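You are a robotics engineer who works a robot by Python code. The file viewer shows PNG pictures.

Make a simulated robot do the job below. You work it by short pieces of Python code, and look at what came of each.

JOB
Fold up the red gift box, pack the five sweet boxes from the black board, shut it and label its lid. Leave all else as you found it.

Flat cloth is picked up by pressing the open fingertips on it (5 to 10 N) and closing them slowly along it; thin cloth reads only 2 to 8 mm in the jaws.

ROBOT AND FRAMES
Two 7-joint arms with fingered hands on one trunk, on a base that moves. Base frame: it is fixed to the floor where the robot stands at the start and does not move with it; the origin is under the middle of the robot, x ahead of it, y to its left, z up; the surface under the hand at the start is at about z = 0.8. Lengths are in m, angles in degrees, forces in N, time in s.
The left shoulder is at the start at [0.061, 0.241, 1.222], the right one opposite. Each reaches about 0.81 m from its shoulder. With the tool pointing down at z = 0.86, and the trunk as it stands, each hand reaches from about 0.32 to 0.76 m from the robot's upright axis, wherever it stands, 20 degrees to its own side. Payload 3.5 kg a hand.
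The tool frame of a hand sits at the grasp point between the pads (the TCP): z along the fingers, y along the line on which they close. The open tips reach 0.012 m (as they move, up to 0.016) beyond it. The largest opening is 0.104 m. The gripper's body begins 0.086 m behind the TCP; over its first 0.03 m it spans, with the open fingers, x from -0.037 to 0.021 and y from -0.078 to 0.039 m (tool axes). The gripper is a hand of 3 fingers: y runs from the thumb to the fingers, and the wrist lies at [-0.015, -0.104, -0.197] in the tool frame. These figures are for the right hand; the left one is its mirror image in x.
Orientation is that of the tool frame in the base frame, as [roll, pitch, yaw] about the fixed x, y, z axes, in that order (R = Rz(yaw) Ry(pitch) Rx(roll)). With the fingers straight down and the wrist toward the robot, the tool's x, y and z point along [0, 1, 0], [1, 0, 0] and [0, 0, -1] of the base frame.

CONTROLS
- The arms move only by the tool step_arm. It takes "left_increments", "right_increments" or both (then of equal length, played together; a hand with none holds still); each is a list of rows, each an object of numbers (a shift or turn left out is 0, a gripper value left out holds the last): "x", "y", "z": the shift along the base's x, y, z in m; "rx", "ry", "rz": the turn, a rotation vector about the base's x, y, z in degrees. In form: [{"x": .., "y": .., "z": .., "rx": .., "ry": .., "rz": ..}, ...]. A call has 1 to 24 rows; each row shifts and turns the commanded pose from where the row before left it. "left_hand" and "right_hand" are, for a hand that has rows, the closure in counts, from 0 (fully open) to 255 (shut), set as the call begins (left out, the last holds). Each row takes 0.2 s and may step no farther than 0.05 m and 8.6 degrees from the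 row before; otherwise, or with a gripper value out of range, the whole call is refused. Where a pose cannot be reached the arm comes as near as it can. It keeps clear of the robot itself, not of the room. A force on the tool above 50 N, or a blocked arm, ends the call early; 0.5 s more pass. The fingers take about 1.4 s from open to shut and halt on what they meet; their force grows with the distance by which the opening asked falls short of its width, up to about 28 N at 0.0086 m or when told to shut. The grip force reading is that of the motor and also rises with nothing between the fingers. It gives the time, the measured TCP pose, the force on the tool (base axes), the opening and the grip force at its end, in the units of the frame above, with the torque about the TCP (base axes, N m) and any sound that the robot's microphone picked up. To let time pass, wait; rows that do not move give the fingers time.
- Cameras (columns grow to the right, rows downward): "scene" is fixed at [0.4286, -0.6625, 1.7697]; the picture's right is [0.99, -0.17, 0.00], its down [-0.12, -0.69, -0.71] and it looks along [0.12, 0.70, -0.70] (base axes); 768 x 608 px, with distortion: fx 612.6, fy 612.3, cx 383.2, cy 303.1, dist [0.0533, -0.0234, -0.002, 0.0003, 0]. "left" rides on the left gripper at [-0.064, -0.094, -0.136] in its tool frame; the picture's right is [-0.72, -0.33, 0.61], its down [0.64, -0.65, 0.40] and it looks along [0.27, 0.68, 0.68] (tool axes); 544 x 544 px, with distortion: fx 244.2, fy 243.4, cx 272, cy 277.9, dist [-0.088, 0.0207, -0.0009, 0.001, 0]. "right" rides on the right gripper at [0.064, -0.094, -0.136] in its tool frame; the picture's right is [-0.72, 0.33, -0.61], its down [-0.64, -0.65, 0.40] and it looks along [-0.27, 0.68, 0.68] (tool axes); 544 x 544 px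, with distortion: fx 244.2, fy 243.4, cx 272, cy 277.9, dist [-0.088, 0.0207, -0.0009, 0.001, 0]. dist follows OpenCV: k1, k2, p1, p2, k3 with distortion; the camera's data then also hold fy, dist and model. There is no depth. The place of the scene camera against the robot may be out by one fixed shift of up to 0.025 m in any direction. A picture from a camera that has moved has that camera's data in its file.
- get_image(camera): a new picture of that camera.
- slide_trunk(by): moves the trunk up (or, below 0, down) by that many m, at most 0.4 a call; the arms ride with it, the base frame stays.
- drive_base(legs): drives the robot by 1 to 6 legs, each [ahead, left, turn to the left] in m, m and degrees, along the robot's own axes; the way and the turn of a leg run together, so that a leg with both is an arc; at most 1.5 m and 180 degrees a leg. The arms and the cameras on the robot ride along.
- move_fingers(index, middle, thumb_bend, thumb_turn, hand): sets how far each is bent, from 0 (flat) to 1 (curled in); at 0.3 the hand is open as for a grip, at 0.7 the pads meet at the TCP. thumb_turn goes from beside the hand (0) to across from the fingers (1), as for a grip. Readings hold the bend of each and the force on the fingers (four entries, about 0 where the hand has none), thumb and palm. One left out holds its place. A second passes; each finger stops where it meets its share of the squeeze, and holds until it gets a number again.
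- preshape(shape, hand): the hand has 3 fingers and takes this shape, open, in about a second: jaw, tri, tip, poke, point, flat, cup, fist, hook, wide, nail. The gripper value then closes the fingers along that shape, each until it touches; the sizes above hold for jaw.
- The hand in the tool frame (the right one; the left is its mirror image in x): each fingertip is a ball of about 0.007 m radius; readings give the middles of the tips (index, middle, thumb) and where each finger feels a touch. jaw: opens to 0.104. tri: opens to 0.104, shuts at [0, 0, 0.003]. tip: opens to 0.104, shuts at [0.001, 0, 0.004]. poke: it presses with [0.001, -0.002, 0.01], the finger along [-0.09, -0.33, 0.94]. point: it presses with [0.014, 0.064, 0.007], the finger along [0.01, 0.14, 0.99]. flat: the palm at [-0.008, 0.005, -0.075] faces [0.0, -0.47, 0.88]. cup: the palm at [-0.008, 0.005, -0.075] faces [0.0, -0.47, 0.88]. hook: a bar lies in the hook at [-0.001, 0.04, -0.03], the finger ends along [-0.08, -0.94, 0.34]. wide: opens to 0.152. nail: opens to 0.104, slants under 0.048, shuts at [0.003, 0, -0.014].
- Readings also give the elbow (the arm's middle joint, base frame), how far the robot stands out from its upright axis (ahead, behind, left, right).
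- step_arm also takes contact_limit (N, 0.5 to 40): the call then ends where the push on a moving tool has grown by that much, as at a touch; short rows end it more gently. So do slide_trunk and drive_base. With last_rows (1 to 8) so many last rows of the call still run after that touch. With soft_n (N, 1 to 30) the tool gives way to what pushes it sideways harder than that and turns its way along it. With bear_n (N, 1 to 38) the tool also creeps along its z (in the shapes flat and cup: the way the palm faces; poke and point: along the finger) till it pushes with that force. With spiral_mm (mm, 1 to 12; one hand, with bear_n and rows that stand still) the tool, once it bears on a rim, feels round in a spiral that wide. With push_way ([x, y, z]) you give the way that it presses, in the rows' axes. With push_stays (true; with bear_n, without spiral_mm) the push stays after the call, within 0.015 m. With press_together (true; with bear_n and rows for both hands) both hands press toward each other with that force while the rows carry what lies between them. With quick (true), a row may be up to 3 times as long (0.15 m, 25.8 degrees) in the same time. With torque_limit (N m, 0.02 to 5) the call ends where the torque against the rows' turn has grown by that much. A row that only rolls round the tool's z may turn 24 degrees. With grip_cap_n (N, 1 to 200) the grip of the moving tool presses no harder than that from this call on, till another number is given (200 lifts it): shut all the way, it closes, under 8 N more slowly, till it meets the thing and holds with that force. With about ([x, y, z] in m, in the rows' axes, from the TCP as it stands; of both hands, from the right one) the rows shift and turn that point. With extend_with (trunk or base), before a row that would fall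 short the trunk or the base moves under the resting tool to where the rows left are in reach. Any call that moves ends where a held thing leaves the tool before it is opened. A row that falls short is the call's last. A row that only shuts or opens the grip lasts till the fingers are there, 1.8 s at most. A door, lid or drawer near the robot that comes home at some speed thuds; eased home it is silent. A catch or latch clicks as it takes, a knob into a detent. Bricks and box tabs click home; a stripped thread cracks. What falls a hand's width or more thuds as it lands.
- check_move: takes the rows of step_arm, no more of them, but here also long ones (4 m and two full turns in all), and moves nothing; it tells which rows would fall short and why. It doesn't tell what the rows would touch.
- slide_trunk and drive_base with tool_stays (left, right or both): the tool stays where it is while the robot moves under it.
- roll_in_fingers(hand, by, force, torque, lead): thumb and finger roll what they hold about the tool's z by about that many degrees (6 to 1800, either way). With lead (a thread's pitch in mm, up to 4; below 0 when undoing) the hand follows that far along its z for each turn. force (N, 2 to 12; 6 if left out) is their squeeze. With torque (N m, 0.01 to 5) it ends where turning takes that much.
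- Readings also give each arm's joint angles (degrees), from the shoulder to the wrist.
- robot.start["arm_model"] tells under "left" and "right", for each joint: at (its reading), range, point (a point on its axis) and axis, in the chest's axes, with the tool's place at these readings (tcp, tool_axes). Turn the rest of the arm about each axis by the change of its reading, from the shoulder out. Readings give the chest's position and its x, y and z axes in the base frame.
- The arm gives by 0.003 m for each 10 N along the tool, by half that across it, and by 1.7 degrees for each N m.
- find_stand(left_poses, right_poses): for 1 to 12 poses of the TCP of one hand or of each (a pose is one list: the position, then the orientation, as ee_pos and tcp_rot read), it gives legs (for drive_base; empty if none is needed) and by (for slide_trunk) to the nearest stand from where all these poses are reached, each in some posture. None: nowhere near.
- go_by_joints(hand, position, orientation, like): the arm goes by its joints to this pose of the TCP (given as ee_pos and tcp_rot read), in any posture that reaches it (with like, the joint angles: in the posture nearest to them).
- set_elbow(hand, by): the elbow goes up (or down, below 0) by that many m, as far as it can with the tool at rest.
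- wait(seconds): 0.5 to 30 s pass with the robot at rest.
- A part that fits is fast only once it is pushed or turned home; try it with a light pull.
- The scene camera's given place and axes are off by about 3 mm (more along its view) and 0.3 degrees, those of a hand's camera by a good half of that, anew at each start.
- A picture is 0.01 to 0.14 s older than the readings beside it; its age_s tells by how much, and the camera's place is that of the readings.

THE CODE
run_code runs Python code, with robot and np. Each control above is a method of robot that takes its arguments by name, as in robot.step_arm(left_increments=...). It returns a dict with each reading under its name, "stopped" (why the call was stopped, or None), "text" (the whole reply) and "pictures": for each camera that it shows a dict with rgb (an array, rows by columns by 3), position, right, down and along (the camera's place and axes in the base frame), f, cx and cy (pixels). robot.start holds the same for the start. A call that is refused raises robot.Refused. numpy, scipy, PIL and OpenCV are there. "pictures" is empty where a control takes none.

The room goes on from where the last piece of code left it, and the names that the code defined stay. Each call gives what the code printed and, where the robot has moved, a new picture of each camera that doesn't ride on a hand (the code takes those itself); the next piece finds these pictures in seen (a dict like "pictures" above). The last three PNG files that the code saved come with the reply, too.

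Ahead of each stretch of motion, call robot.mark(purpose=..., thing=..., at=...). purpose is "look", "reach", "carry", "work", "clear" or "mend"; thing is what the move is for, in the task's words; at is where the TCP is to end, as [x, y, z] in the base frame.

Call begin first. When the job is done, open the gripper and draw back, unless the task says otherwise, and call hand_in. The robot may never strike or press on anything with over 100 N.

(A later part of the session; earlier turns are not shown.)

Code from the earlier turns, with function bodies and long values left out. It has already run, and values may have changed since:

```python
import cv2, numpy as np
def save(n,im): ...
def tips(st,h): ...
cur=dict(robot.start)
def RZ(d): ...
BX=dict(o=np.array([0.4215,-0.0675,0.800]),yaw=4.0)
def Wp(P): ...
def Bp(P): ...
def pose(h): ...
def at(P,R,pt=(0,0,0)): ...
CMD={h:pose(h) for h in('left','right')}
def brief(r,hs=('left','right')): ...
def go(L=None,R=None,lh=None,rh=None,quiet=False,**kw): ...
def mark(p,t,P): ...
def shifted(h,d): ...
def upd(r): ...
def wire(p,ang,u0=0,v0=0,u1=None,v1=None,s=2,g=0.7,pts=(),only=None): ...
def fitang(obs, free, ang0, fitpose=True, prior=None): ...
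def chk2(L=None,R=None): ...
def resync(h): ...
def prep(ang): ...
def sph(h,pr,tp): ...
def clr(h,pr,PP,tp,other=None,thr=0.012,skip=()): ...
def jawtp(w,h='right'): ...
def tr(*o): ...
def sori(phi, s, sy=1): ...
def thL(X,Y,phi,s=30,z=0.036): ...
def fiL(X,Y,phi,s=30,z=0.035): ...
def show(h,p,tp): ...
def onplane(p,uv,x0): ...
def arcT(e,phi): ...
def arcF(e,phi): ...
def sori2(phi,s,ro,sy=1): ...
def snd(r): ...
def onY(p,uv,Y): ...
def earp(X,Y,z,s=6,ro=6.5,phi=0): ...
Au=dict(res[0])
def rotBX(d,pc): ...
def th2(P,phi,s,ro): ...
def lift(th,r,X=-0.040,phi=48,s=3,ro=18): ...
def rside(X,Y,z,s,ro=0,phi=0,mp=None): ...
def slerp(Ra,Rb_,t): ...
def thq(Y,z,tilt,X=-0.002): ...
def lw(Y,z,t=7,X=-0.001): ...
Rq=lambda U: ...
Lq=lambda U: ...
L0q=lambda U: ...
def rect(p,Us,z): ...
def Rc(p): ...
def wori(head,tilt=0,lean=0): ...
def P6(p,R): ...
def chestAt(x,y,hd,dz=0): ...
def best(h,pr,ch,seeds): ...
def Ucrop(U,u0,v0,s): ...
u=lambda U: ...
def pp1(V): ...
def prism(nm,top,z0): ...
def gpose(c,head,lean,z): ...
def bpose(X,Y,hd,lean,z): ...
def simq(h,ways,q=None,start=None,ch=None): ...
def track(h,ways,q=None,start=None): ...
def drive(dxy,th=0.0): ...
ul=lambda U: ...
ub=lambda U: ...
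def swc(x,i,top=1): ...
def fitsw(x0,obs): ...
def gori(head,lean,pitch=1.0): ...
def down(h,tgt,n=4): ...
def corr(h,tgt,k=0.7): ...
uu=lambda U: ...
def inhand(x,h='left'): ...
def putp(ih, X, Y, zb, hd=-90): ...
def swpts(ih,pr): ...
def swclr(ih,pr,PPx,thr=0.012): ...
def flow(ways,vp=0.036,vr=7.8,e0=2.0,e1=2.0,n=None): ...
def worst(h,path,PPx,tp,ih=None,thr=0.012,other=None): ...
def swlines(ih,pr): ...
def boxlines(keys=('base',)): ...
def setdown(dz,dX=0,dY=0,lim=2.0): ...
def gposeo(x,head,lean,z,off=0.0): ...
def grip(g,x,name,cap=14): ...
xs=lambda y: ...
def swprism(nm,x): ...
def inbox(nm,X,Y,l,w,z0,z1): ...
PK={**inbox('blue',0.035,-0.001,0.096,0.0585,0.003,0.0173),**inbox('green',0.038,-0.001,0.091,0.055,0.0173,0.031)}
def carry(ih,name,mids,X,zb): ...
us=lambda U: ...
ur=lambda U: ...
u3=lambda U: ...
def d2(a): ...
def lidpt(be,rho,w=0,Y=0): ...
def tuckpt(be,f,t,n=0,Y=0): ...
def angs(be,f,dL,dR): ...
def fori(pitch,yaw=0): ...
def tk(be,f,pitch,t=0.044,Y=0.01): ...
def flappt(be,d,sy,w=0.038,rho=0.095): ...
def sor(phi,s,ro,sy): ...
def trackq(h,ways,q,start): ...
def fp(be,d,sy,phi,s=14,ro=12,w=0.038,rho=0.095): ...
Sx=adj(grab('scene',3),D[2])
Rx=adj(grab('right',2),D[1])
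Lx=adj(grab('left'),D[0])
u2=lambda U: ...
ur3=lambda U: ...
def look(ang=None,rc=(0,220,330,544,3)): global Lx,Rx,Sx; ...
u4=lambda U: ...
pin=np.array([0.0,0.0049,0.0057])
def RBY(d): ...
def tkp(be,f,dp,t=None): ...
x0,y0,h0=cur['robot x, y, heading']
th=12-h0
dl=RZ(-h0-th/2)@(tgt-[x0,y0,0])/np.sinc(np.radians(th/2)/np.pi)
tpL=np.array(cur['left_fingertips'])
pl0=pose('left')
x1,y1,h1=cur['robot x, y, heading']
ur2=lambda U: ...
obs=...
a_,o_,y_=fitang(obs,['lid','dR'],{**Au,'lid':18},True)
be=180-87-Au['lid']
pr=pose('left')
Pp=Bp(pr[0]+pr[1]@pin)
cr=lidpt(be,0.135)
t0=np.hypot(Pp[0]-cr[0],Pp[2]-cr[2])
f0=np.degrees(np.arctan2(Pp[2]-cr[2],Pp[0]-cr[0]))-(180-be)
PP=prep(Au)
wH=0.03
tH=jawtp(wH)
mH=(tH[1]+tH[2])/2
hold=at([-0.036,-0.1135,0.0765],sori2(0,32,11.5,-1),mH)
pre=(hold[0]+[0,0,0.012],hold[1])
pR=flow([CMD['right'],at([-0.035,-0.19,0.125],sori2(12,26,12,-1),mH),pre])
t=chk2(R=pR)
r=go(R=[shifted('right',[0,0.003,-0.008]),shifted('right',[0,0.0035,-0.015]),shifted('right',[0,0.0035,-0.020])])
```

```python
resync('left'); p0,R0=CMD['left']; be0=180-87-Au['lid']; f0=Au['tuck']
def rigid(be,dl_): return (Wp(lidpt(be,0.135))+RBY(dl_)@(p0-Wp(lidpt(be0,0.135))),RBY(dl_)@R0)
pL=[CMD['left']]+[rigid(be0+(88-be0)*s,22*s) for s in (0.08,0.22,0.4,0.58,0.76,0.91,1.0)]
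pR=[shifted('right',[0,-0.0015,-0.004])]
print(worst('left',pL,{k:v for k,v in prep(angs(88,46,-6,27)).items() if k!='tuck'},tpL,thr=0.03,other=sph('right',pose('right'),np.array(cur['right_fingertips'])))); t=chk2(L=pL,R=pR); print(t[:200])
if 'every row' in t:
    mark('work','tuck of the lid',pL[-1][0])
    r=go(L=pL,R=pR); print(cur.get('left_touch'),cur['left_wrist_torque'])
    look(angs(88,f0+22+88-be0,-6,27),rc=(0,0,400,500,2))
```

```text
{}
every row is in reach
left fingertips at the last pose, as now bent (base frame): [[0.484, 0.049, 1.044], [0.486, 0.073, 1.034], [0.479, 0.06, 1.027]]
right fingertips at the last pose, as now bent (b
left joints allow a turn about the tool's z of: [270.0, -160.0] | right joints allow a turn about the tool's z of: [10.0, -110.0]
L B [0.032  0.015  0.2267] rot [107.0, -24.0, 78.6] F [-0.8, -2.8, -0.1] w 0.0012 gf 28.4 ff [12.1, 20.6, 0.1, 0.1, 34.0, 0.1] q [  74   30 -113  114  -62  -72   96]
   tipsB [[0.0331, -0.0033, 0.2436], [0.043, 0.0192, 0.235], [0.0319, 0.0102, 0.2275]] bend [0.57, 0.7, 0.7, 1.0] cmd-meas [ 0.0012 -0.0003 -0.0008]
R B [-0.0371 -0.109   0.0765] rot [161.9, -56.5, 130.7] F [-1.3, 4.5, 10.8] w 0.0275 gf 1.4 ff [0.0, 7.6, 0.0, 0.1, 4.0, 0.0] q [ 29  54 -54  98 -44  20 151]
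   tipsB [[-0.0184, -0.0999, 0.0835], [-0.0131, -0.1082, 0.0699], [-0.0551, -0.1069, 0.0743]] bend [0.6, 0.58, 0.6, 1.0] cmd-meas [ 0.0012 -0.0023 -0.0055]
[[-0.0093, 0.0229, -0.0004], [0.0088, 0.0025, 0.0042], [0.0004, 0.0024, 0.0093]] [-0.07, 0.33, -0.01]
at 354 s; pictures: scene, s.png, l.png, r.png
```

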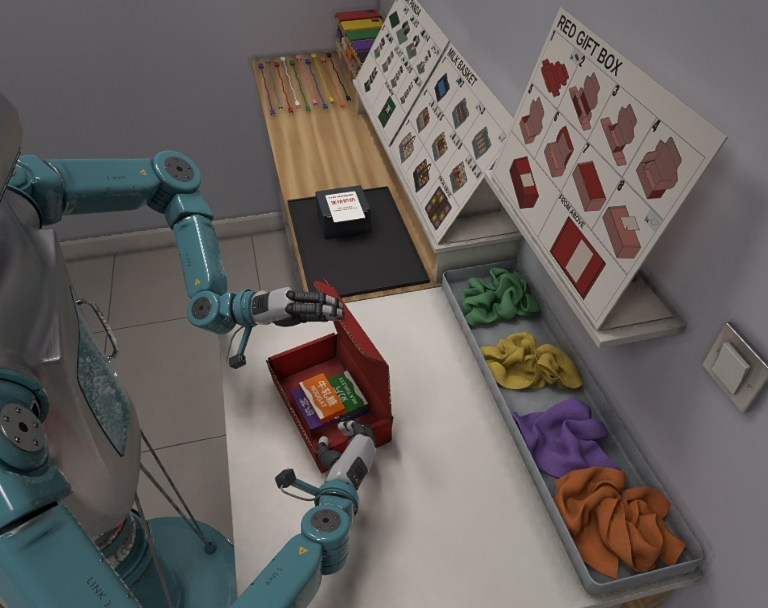

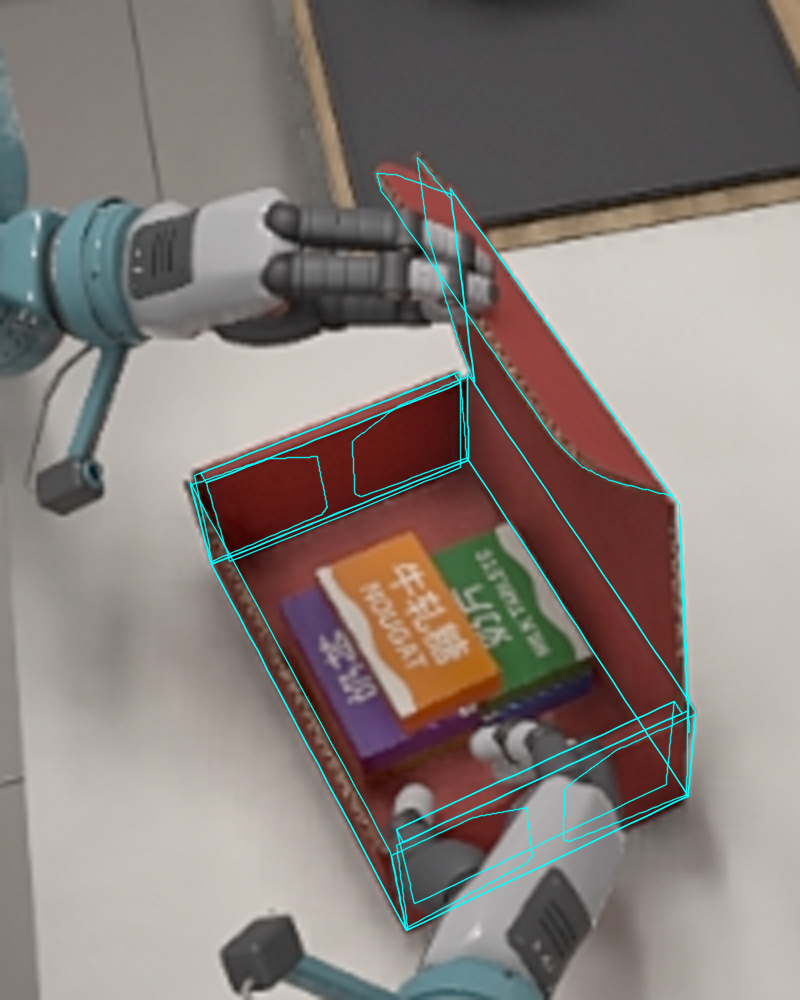

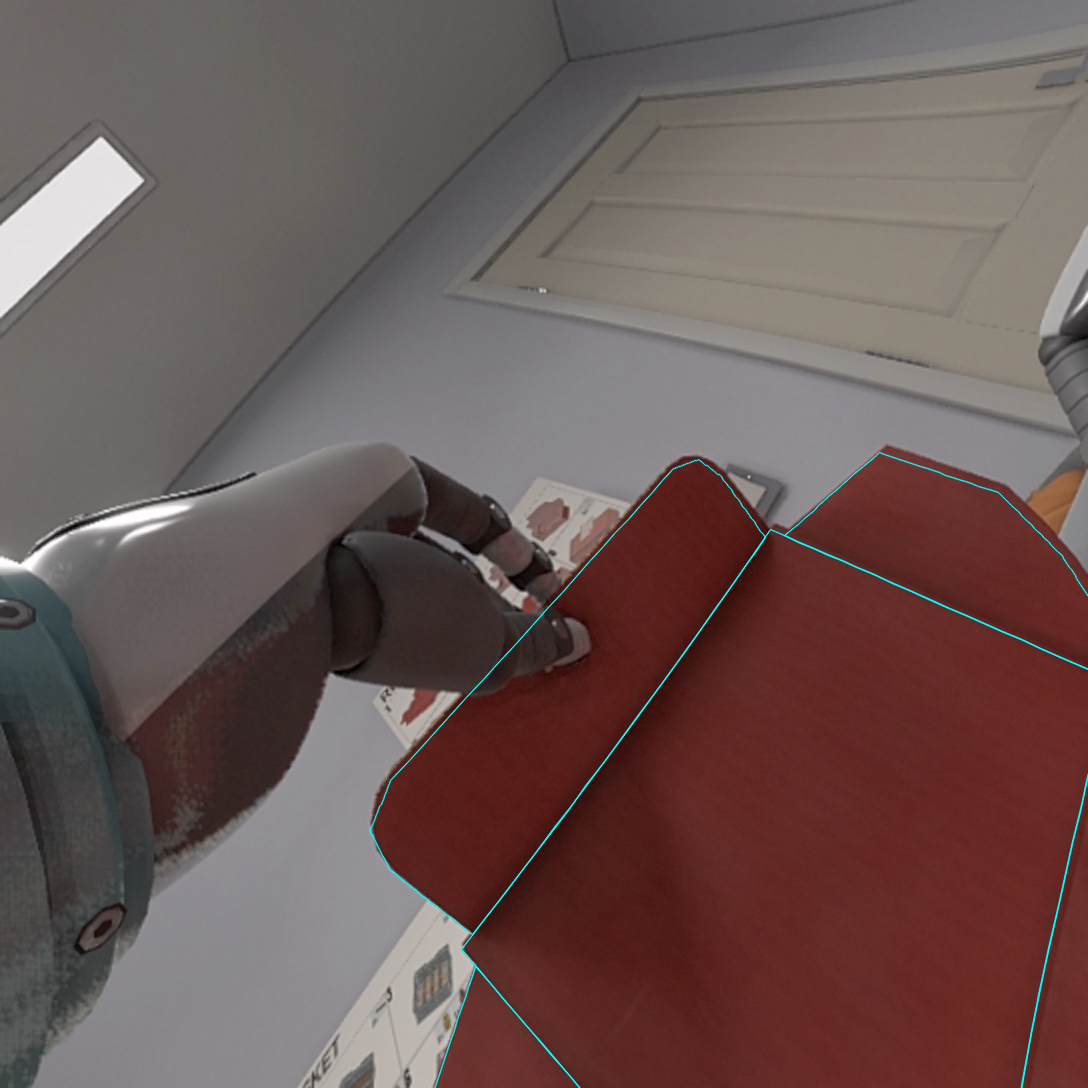

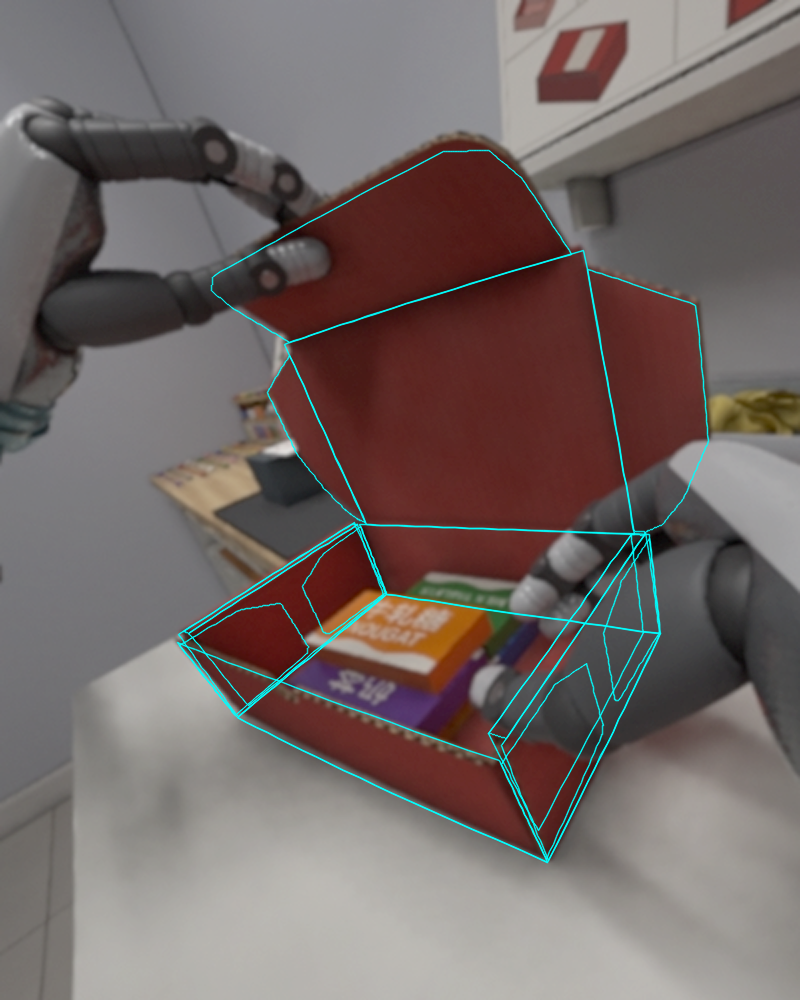

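```python
resync('left'); p0,R0=CMD['left']; pin=np.array([0.004,0.004,0.005]); be0=88
Pp=Bp(p0+R0@pin); cr=lidpt(be0,0.135); t0=np.hypot(Pp[0]-cr[0],Pp[2]-cr[2]); f0=np.degrees(np.arctan2(Pp[2]-cr[2],Pp[0]-cr[0]))-(180-be0); print(t0,f0)
ss=np.array([0.05,0.17,0.33,0.5,0.67,0.83,0.95,1.0])
pL=[tkp(be0+2*s,f0+(99-f0)*s,8*s) for s in ss]
w=worst('left',pL,{k:v for k,v in {**prep(angs(89,90,-6,27)),**PK}.items() if k not in('tuck',) and k in PP},tpL,thr=0.04,other=sph('right',pose('right'),np.array(cur['right_fingertips']))); print(w); t=chk2(L=pL); print(t[:200])
if 'every row' in t and min([v[0] for v in w.values()]+[99])>8:
    mark('work','tuck of the lid',pL[-1][0])
    r=go(L=pL,grip_cap_n=20); print(cur.get('left_touch'),cur['left_wrist_torque']); brief(cur,['right'])
    look(angs(90,99,-6,27),rc=(0,0,400,500,2))
```

```text
0.04176827955295397 42.93296497826637
{'mid-lid': (28, 6), 'thb-lid': (35, 7), 'cam-F': (37, 7), 'idx-lid': (38, 6)}
every row is in reach
left fingertips at the last pose, as now bent (base frame): [[0.475, 0.045, 1.007], [0.479, 0.07, 0.999], [0.473, 0.058, 0.99]]
left joints allow a turn about the tool's z of: [250.0, -150.0]
L B [0.0258 0.0137 0.1946] rot [97.6, -28.2, 83.1] F [-0.7, -1.7, 9.4] w 0.0012 gf 19.8 ff [0.0, 24.0, 0.1, 0.0, 14.8, 0.0] q [  69   26 -117  102  -76  -78   99]
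   tipsB [[0.0258, -0.0019, 0.2122], [0.0372, 0.0173, 0.2056], [0.0267, 0.0103, 0.1957]] bend [0.58, 0.67, 0.7, 1.0] cmd-meas [ 0.0007  0.0017 -0.0057]
[None, [0.0107, 0.0038, 0.0075], [0.0002, 0.0057, 0.0017]] [0.21, -0.2, 0.05]
left joints allow a turn about the tool's z of: [250.0, -150.0]
R B [-0.037  -0.109   0.0766] rot [161.7, -56.4, 130.7] F [-0.7, 4.1, 10.6] w 0.0283 gf 0.3 ff [0.0, 7.2, 0.0, 0.1, 4.0, 0.1] q [ 29  54 -54  98 -44  20 151]
   tipsB [[-0.0172, -0.1003, 0.083], [-0.0129, -0.1083, 0.0701], [-0.0555, -0.1073, 0.0737]] bend [0.59, 0.58, 0.6, 1.0] cmd-meas [ 0.001  -0.0023 -0.0056]
at 357 s; pictures: scene, s.png, l.png, r.png
```

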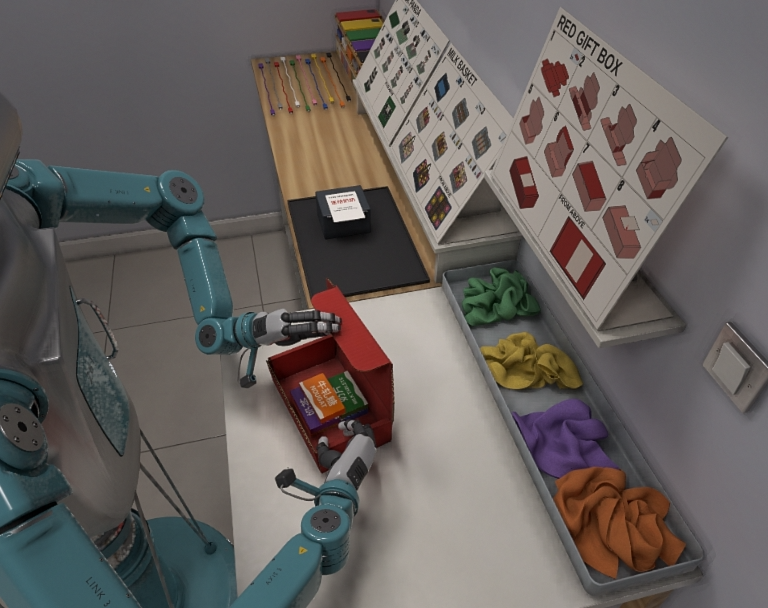

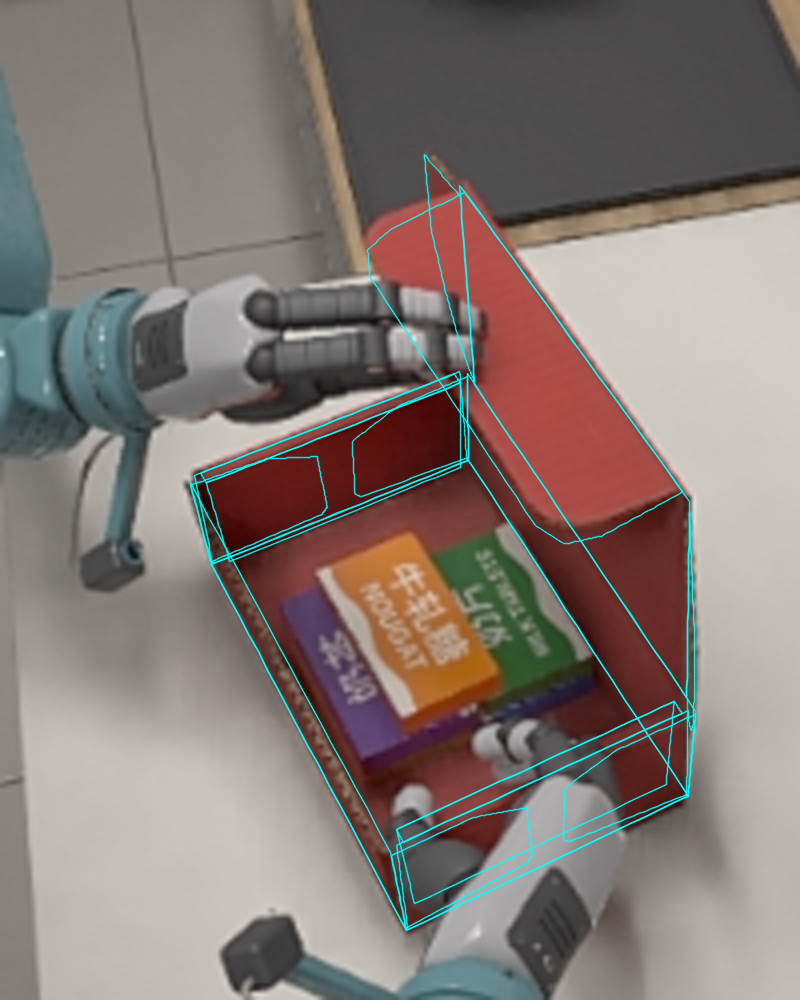

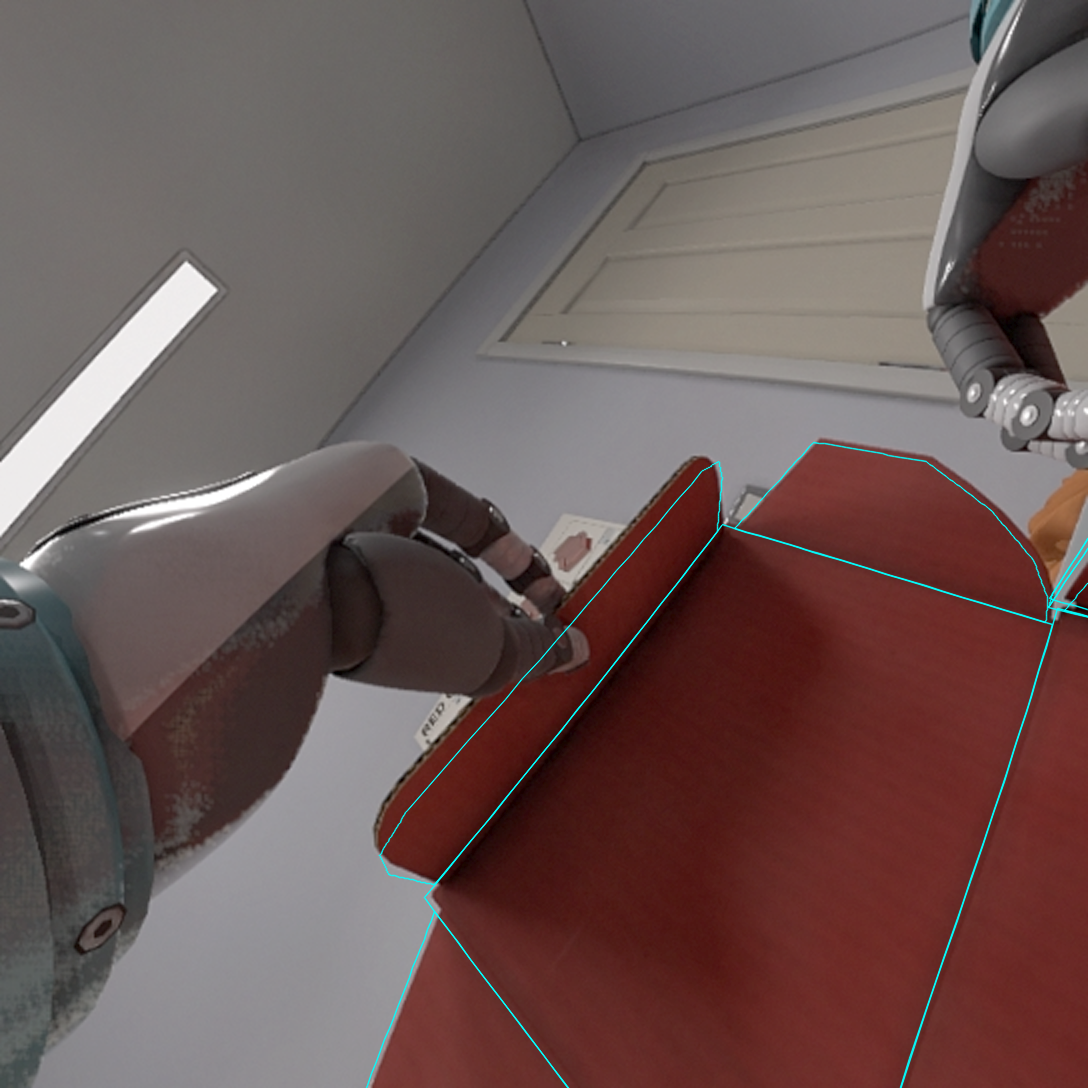

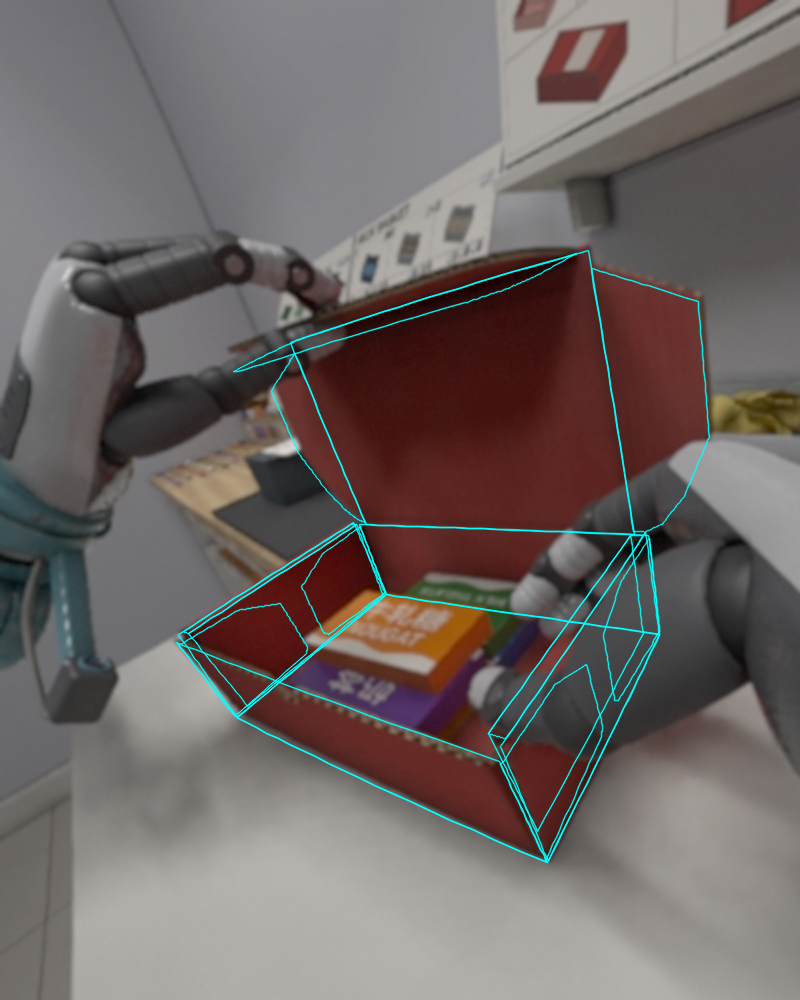

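```python
r=go(L=[shifted('left',[0.0005,0,-0.006]),shifted('left',[0.002,0,-0.012])]); print(cur['left_wrist_torque'])
look(angs(90,101,-6,27),rc=(0,0,400,500,2))
a=CMD['left']; Lp=fp(88,-6,1,22,w=0.085)
ways=[a,shifted('left',[-0.004,0,0.024]),shifted('left',[-0.045,0.025,0.032]),at([-0.015,0.14,0.20],sori2(45,14,45,1)),Lp]
pL=flow(ways); PP=prep(angs(88,57,-6,27)); print(len(pL),worst('left',pL,PP,jawtp(0.045,'left'),thr=0.025)); print(chk2(L=pL))
sq=[Lp,fp(88,-6,1,22),fp(88,30,1,58),fp(88,98,1,72),fp(42,98,1,72)]; simq('left',ways[1:-1]+sq)
simq('right',[shifted('right',[-0.01,-0.02,0.03]),fp(88,27,-1,55,w=0.09),fp(88,27,-1,55),fp(88,98,-1,72),fp(42,98,-1,72)])
print(clr('left',fp(42,98,1,72),prep(angs(42,57,98,98)),jawtp(0.002,'left'),sph('right',fp(42,98,-1,72),jawtp(0.002)),0.05))
```

```text
left joints allow a turn about the tool's z of: [250.0, -150.0]
L B [0.0279 0.015  0.1842] rot [97.0, -28.1, 83.4] F [-0.5, -0.6, 13.7] w 0.0012 gf 20.3 ff [0.0, 28.3, 0.0, 0.1, 15.2, 0.0] q [  68   25 -117  100  -77  -78  101]
   tipsB [[0.0278, -0.0004, 0.2019], [0.0401, 0.0175, 0.197], [0.0298, 0.0121, 0.1832]] bend [0.58, 0.65, 0.7, 1.0] cmd-meas [ 0.0009  0.0004 -0.0073]
[0.16, -0.48, 0.1]
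18 {'idxP-tuck': (22, 0), 'idx-tuck': (-2, 1), 'midP-tuck': (18, 0), 'mid-tuck': (-5, 0), 'mid-dL': (25, 14), 'idx-dL': (22, 15), 'thb-dL': (23, 17)}
every row is in reach
left fingertips at the last pose, as now bent (base frame): [[0.481, 0.259, 0.973], [0.474, 0.253, 0.951], [0.464, 0.246, 0.965]]
[0.025 0.015 0.201] q [  70.   27. -116.  104.  -74.  -77.   98.] err 0.0 elbowB [-0.13  0.39  0.29]
[-0.016  0.04   0.209] q [  69.   32. -119.  114.  -77.  -80.   93.] err 0.0 elbowB [-0.14  0.42  0.29]
[-0.015  0.14   0.2  ] q [  60.   49. -111.  125.  -67.  -84.  158.] err 0.0 elbowB [-0.2   0.5   0.29]
[0.078 0.194 0.163] q [ 16.  50. -37. 108. -52. -11. 170.] err 0.0003 elbowB [-0.3   0.52  0.22]
[0.073 0.147 0.163] q [ 24.  47. -47. 109. -46. -20. 164.] err 0.0 elbowB [-0.28  0.5   0.22]
[0.049 0.141 0.162] q [ 16.  25. -51. 116. -58. -68. 149.] err 0.0 elbowB [-0.31  0.41  0.15]
[0.031 0.103 0.161] q [ 16.   8. -55. 106. -71. -83. 146.] err 0.0 elbowB [-0.32  0.32  0.13]
[-0.024  0.103  0.103] q [  9.  10. -60. 102. -79. -86. 157.] err 0.0 elbowB [-0.36  0.33  0.12]
[-0.047 -0.132  0.101] q [ 29.  60. -52. 102. -42.  20. 153.] err 0.0 elbowB [-0.38 -0.43  0.27]
[ 0.028 -0.189  0.161] q [  3.  38. -26. 117. -43. -32. 147.] err 0.0 elbowB [-0.44 -0.35  0.18]
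[ 0.051 -0.143  0.162] q [ 10.  31. -33. 114. -43. -37. 142.] err 0.0 elbowB [-0.41 -0.32  0.16]
[ 0.031 -0.103  0.161] q [  6.  12. -37. 114. -64. -56. 140.] err 0.0 elbowB [-0.42 -0.22  0.12]
[-0.024 -0.103  0.103] q [ -4.  15. -40. 111. -77. -54. 155.] err 0.0 elbowB [-0.47 -0.23  0.13]
{'mid-BeL': 45, 'midP-F': 50, 'mid-F': 48, 'thbP-F': 32, 'thb-F': 32, 'palm-F': 49, 'idx-FeL': 45, 'midP-FeL': 48, 'mid-FeL': 28, 'thbP-FeL': 42, 'thb-FeL': 38, 'idxP-lid': 36, 'idx-lid': 20, 'mid-lid': 34, 'thbP-lid': 46, 'thb-lid': 31, 'idxP-dL': 25, 'idx-dL': -4, 'midP-dL': 41, 'mid-dL': 2, 'thbP-dL': 12, 'thb-dL': -1, 'idxP-oL': 49, 'idx-oL': 34, 'midP-oL': 42, 'mid-oL': 17, 'thbP-oL': 37, 'thb-oL': 30, 'palm-oL': 48, 'idxP-sL': 49, 'idx-sL': 33, 'midP-sL': 42, 'mid-sL': 17, 'thbP-sL': 33, 'thb-sL': 27, 'palm-sL': 50, 'idx-iL': 33, 'midP-iL': 48, 'mid-iL': 17, 'thbP-iL': 33, 'thb-iL': 27, 'idxP-tuck': 33, 'idx-tuck': 32, 'thbP-tuck': 13, 'thb-tuck': 28, 'palm-tuck': 36, 'flange-HAND': 31, 'cam-HAND': 31}
at 357 s; pictures: scene, s.png, l.png, r.png
```

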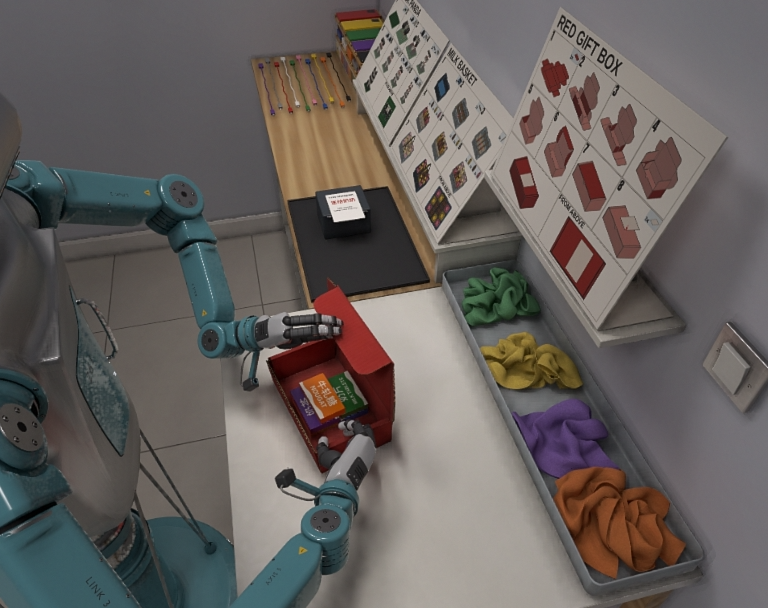

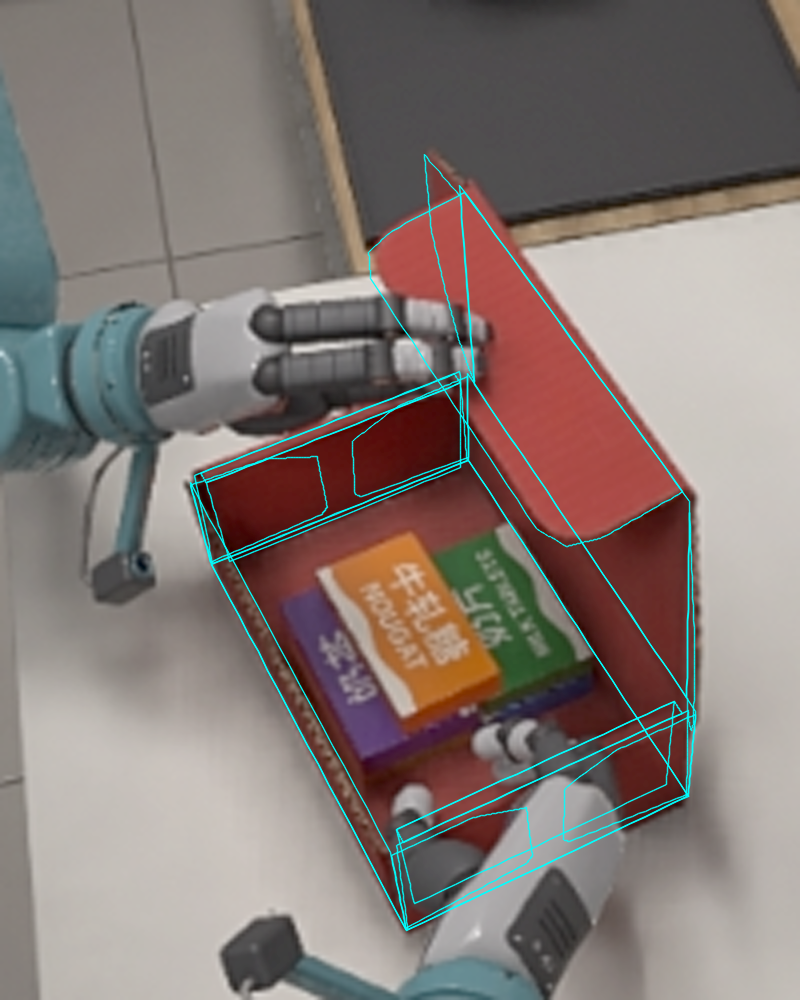

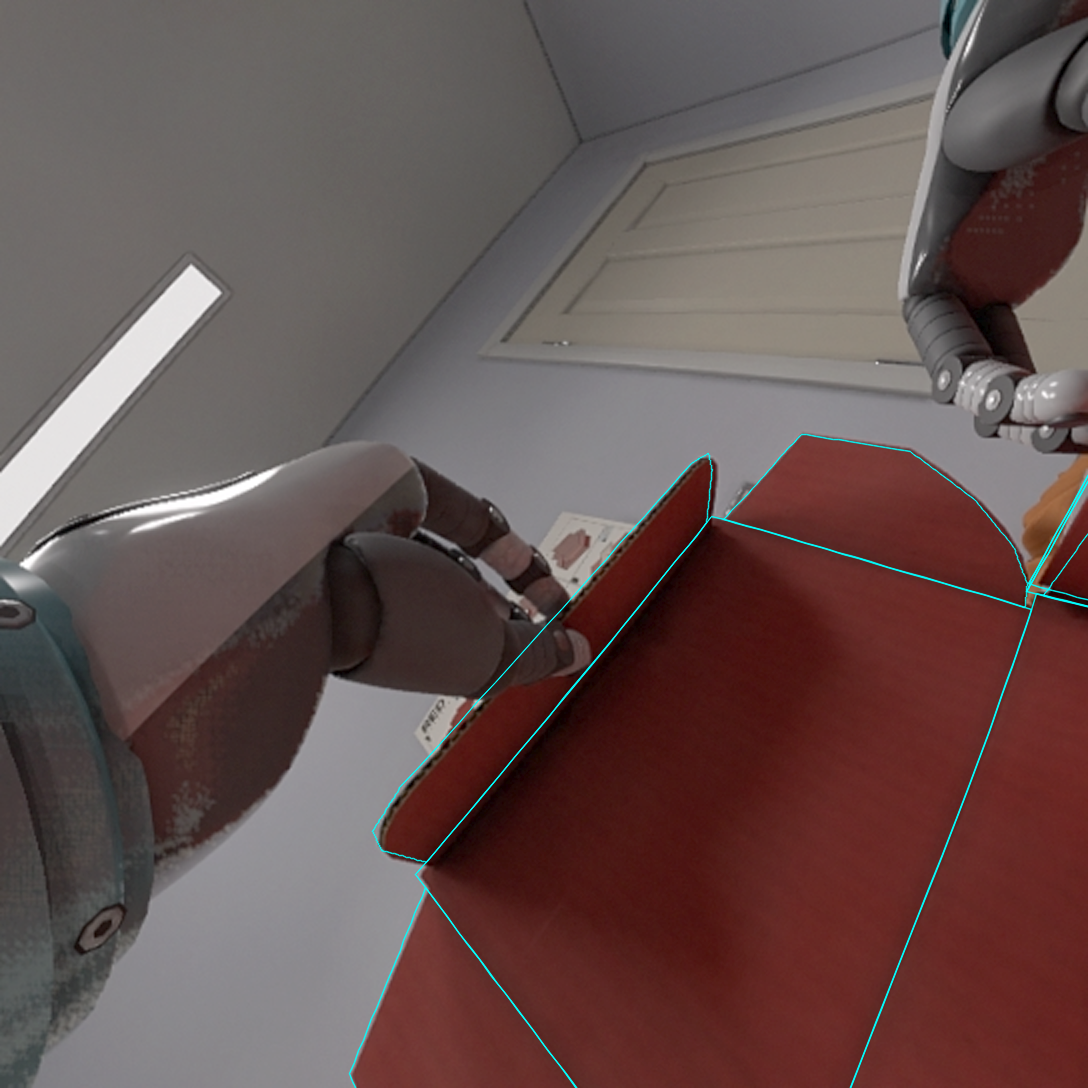

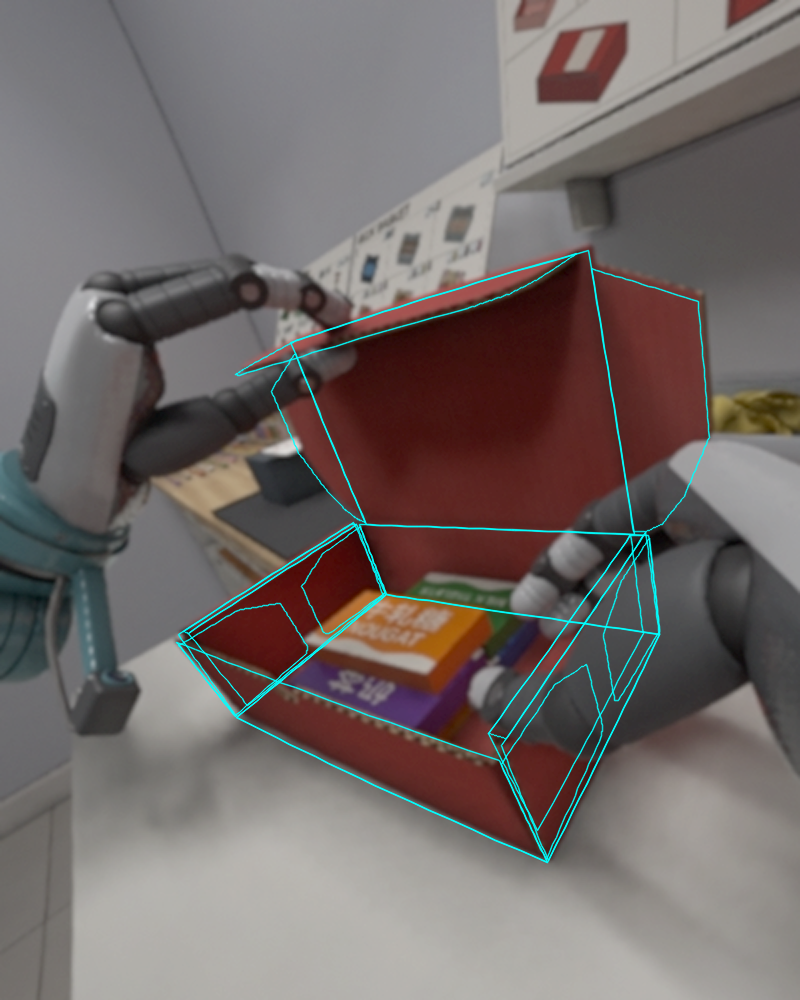

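```python
a=CMD['left']; Lp=fp(88,-6,1,24,w=0.08)
ways=[a,shifted('left',[-0.002,0,0.02]),shifted('left',[-0.012,0.004,0.036]),shifted('left',[-0.05,0.03,0.04]),at([-0.015,0.14,0.20],sori2(45,14,45,1)),Lp]
pL=flow(ways); print(len(pL),worst('left',pL[3:],PP,jawtp(0.045,'left'),thr=0.025)); t=chk2(L=pL); print(t[:100])
if 'every row' in t:
    mark('reach','left dust flap',fp(88,-6,1,24)[0])
    r=go(L=pL,lh=185); brief(cur,['right'])
    look(angs(88,57,-6,27),rc=(0,0,400,500,2))
```

```text
19 {'mid-dL': (22, 13), 'idx-dL': (19, 13), 'thb-dL': (20, 15)}
every row is in reach
left fingertips at the last pose, as now bent (base frame): [[0.482, 0.255, 0.
left joints allow a turn about the tool's z of: [10.0, -190.0]
L B [0.0762 0.1883 0.1634] rot [140.1, 71.8, 91.4] F [-0.3, 0.0, 0.0] w 0.042 gf 0.0 ff [0.0, 0.0, 0.1, 0.0, 0.0, 0.1] q [ 19  51 -42 110 -52 -18 172]
   tipsB [[0.103, 0.1919, 0.1739], [0.1044, 0.1984, 0.1577], [0.0509, 0.1754, 0.1567]] bend [0.54, 0.54, 0.53, 1.0] cmd-meas [ 0.0012  0.0014 -0.0004]
left joints allow a turn about the tool's z of: [10.0, -190.0]
R B [-0.0365 -0.1099  0.0743] rot [161.9, -56.4, 130.6] F [-1.5, 3.9, 10.7] w 0.0284 gf 0.3 ff [0.1, 6.9, 0.1, 0.0, 4.2, 0.0] q [ 29  54 -54  98 -44  19 151]
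   tipsB [[-0.0168, -0.1012, 0.0807], [-0.0125, -0.1092, 0.0677], [-0.0575, -0.1076, 0.0732]] bend [0.59, 0.58, 0.6, 0.99] cmd-meas [ 0.0003 -0.0016 -0.0033]
at 362 s; pictures: scene, s.png, l.png, r.png
```

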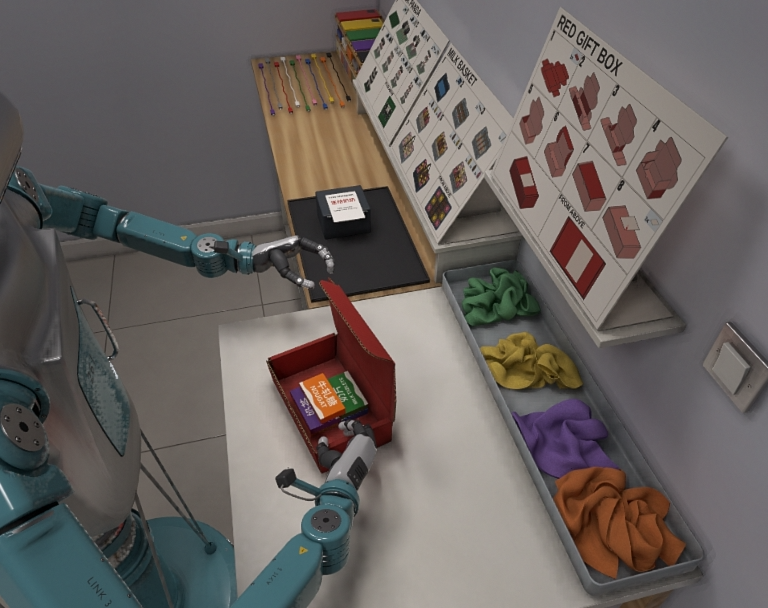

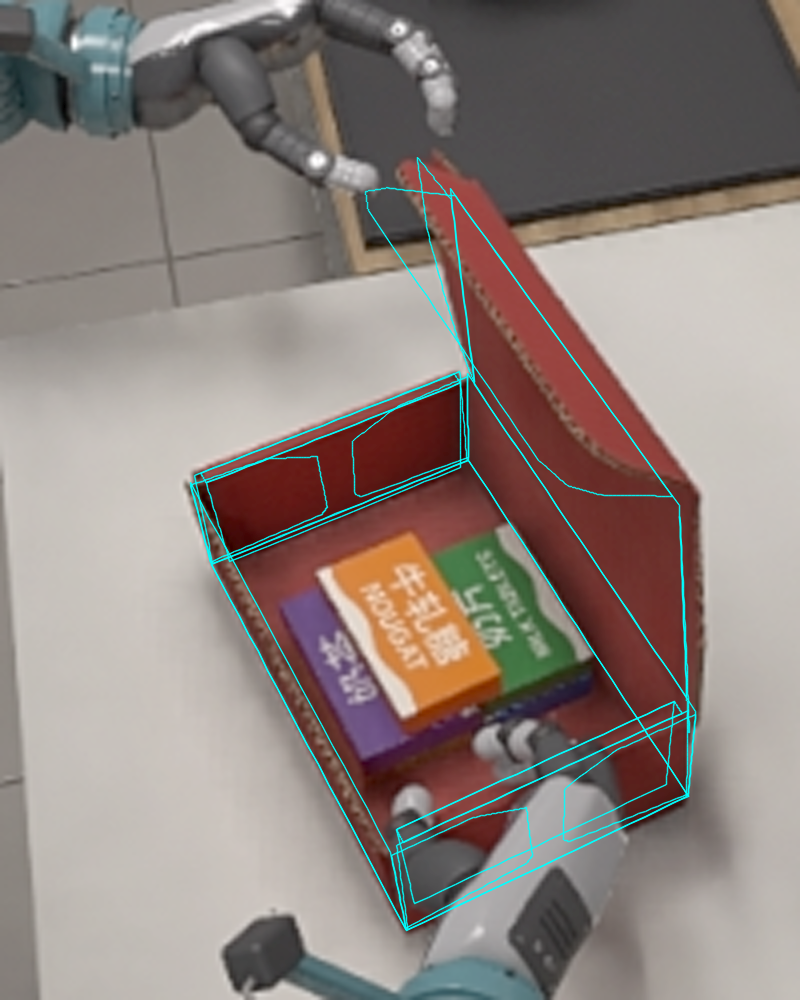

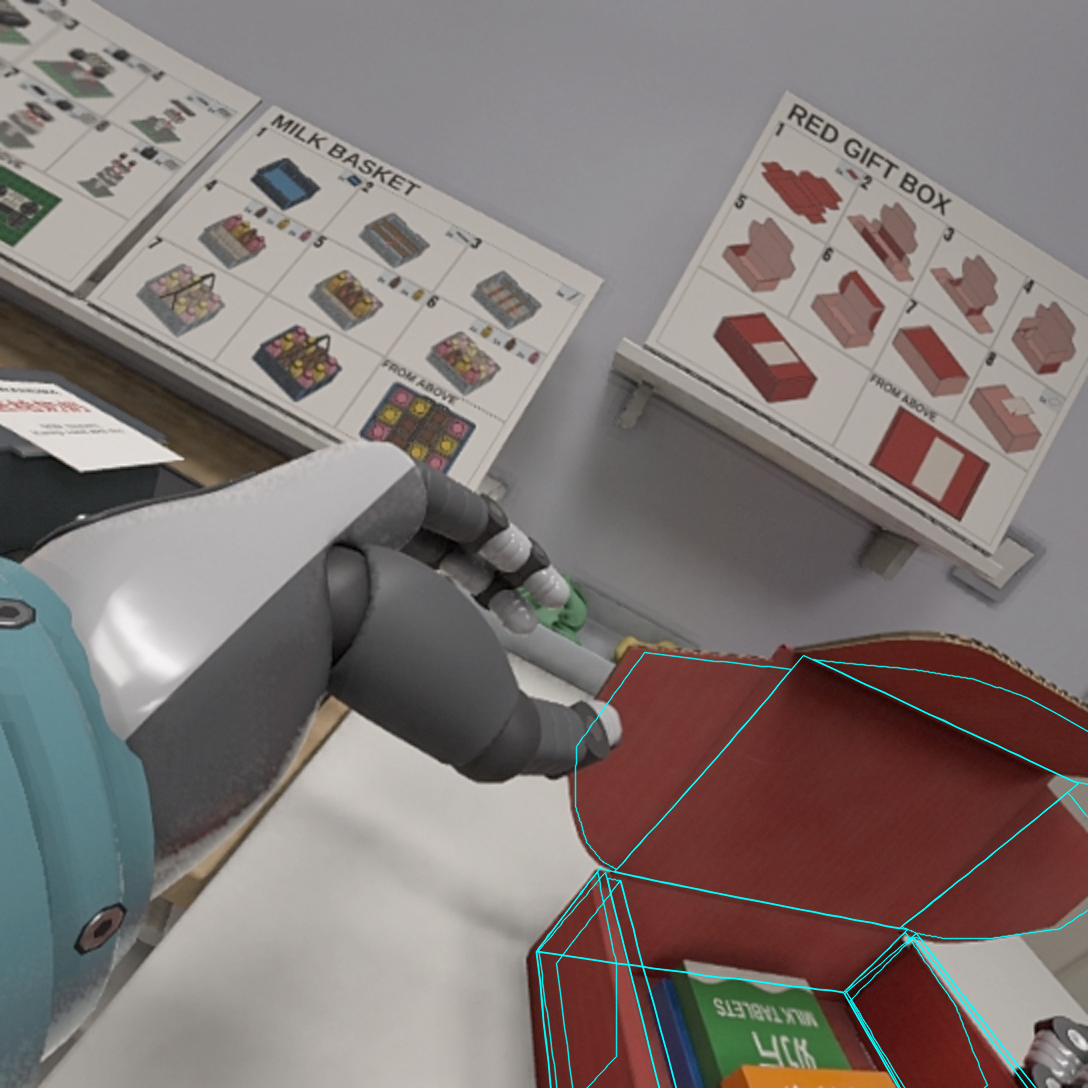

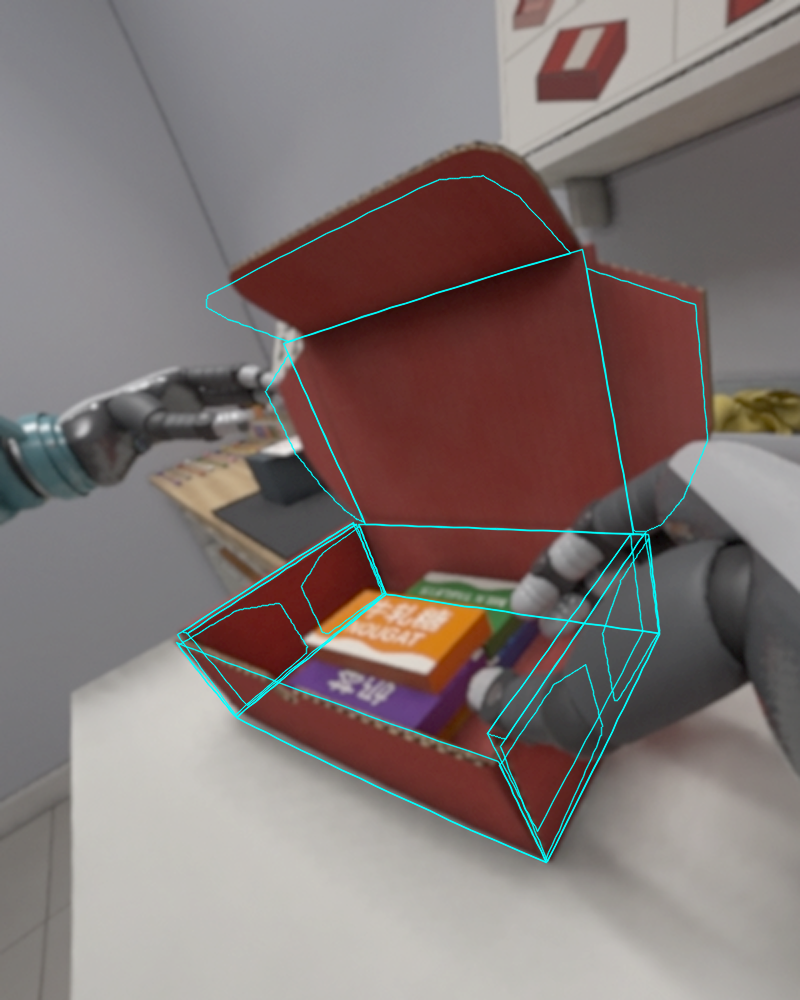

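```python
ur2=lambda U:Ucrop(U,0,0,2)
obs=[(Lx,'lid',1,u2((785,647))),(Lx,'dL',5,u2((633,646))),(Rx,'lid',2,ur2((594,244))),(Rx,'dR',5,ur2((707,288))),(Sx,'lid',2,u4((699,486))),(Lx,'base',0,u2((527,957))),(Rx,'base',2,ur2((548,862))),(Rx,'base',3,ur2((236,716))),(Sx,'F',1,u4((186,478)))]
a_,o_,y_=fitang(obs,['lid','dR','dL'],angs(92,47,-6,27),True)
BX['o']=o_;BX['yaw']=y_; Au.update(a_); be=180-87-Au['lid']; PP=prep(Au)
L0=fp(be,Au['dL'],1,24,w=0.039)
pL=flow([CMD['left'],corr('left',L0)],e0=1.5,e1=2.5); print(len(pL),worst('left',pL,PP,jawtp(0.024,'left'),thr=0.012)); print(chk2(L=pL)[:100])
mark('reach','left dust flap',L0[0])
r=go(L=pL,lh=213)
look(rc=(0,0,400,500,2)); save('l.png',wire(Lx,Au,180,240,440,460,4,pts=tips(cur,'left')))
```

```text
{'B': 87.0, 'lid': 0.1, 'BeL': 90.0, 'BeR': 92.0, 'dR': 20.2, 'dL': -3.8, 'tuck': 47.0, 'F': 88.0, 'FeR': 92.0, 'FeL': 90.0, 'oR': 90.0, 'iR': 180.0, 'oL': 90.0, 'iL': 180.0} [0.4495 0.0404 0.8005] 19.63 res [3.5 0.9 2.9 2.8 1.3 3.3 0.7 2.  1.6]
4 {'thb-dL': (8, 2), 'idx-dL': (8, 3), 'mid-dL': (11, 2)}
every row is in reach
left fingertips at the last pose, as now bent (base frame): [[0.499, 0.221, 0.
left joints allow a turn about the tool's z of: [10.0, -190.0]
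L B [0.081  0.1465 0.1617] rot [140.2, 71.9, 91.8] F [-0.5, 0.1, -0.1] w 0.0258 gf 0.0 ff [0.0, 0.1, 0.0, 0.1, 0.0, 0.1] q [ 20  44 -42 110 -41 -20 156]
   tipsB [[0.0997, 0.148, 0.1709], [0.1015, 0.1536, 0.1541], [0.0622, 0.1367, 0.1572]] bend [0.6, 0.6, 0.6, 1.0] cmd-meas [-0.0007  0.0026  0.0005]
at 364 s; pictures: scene, s.png, r.png, l.png
```

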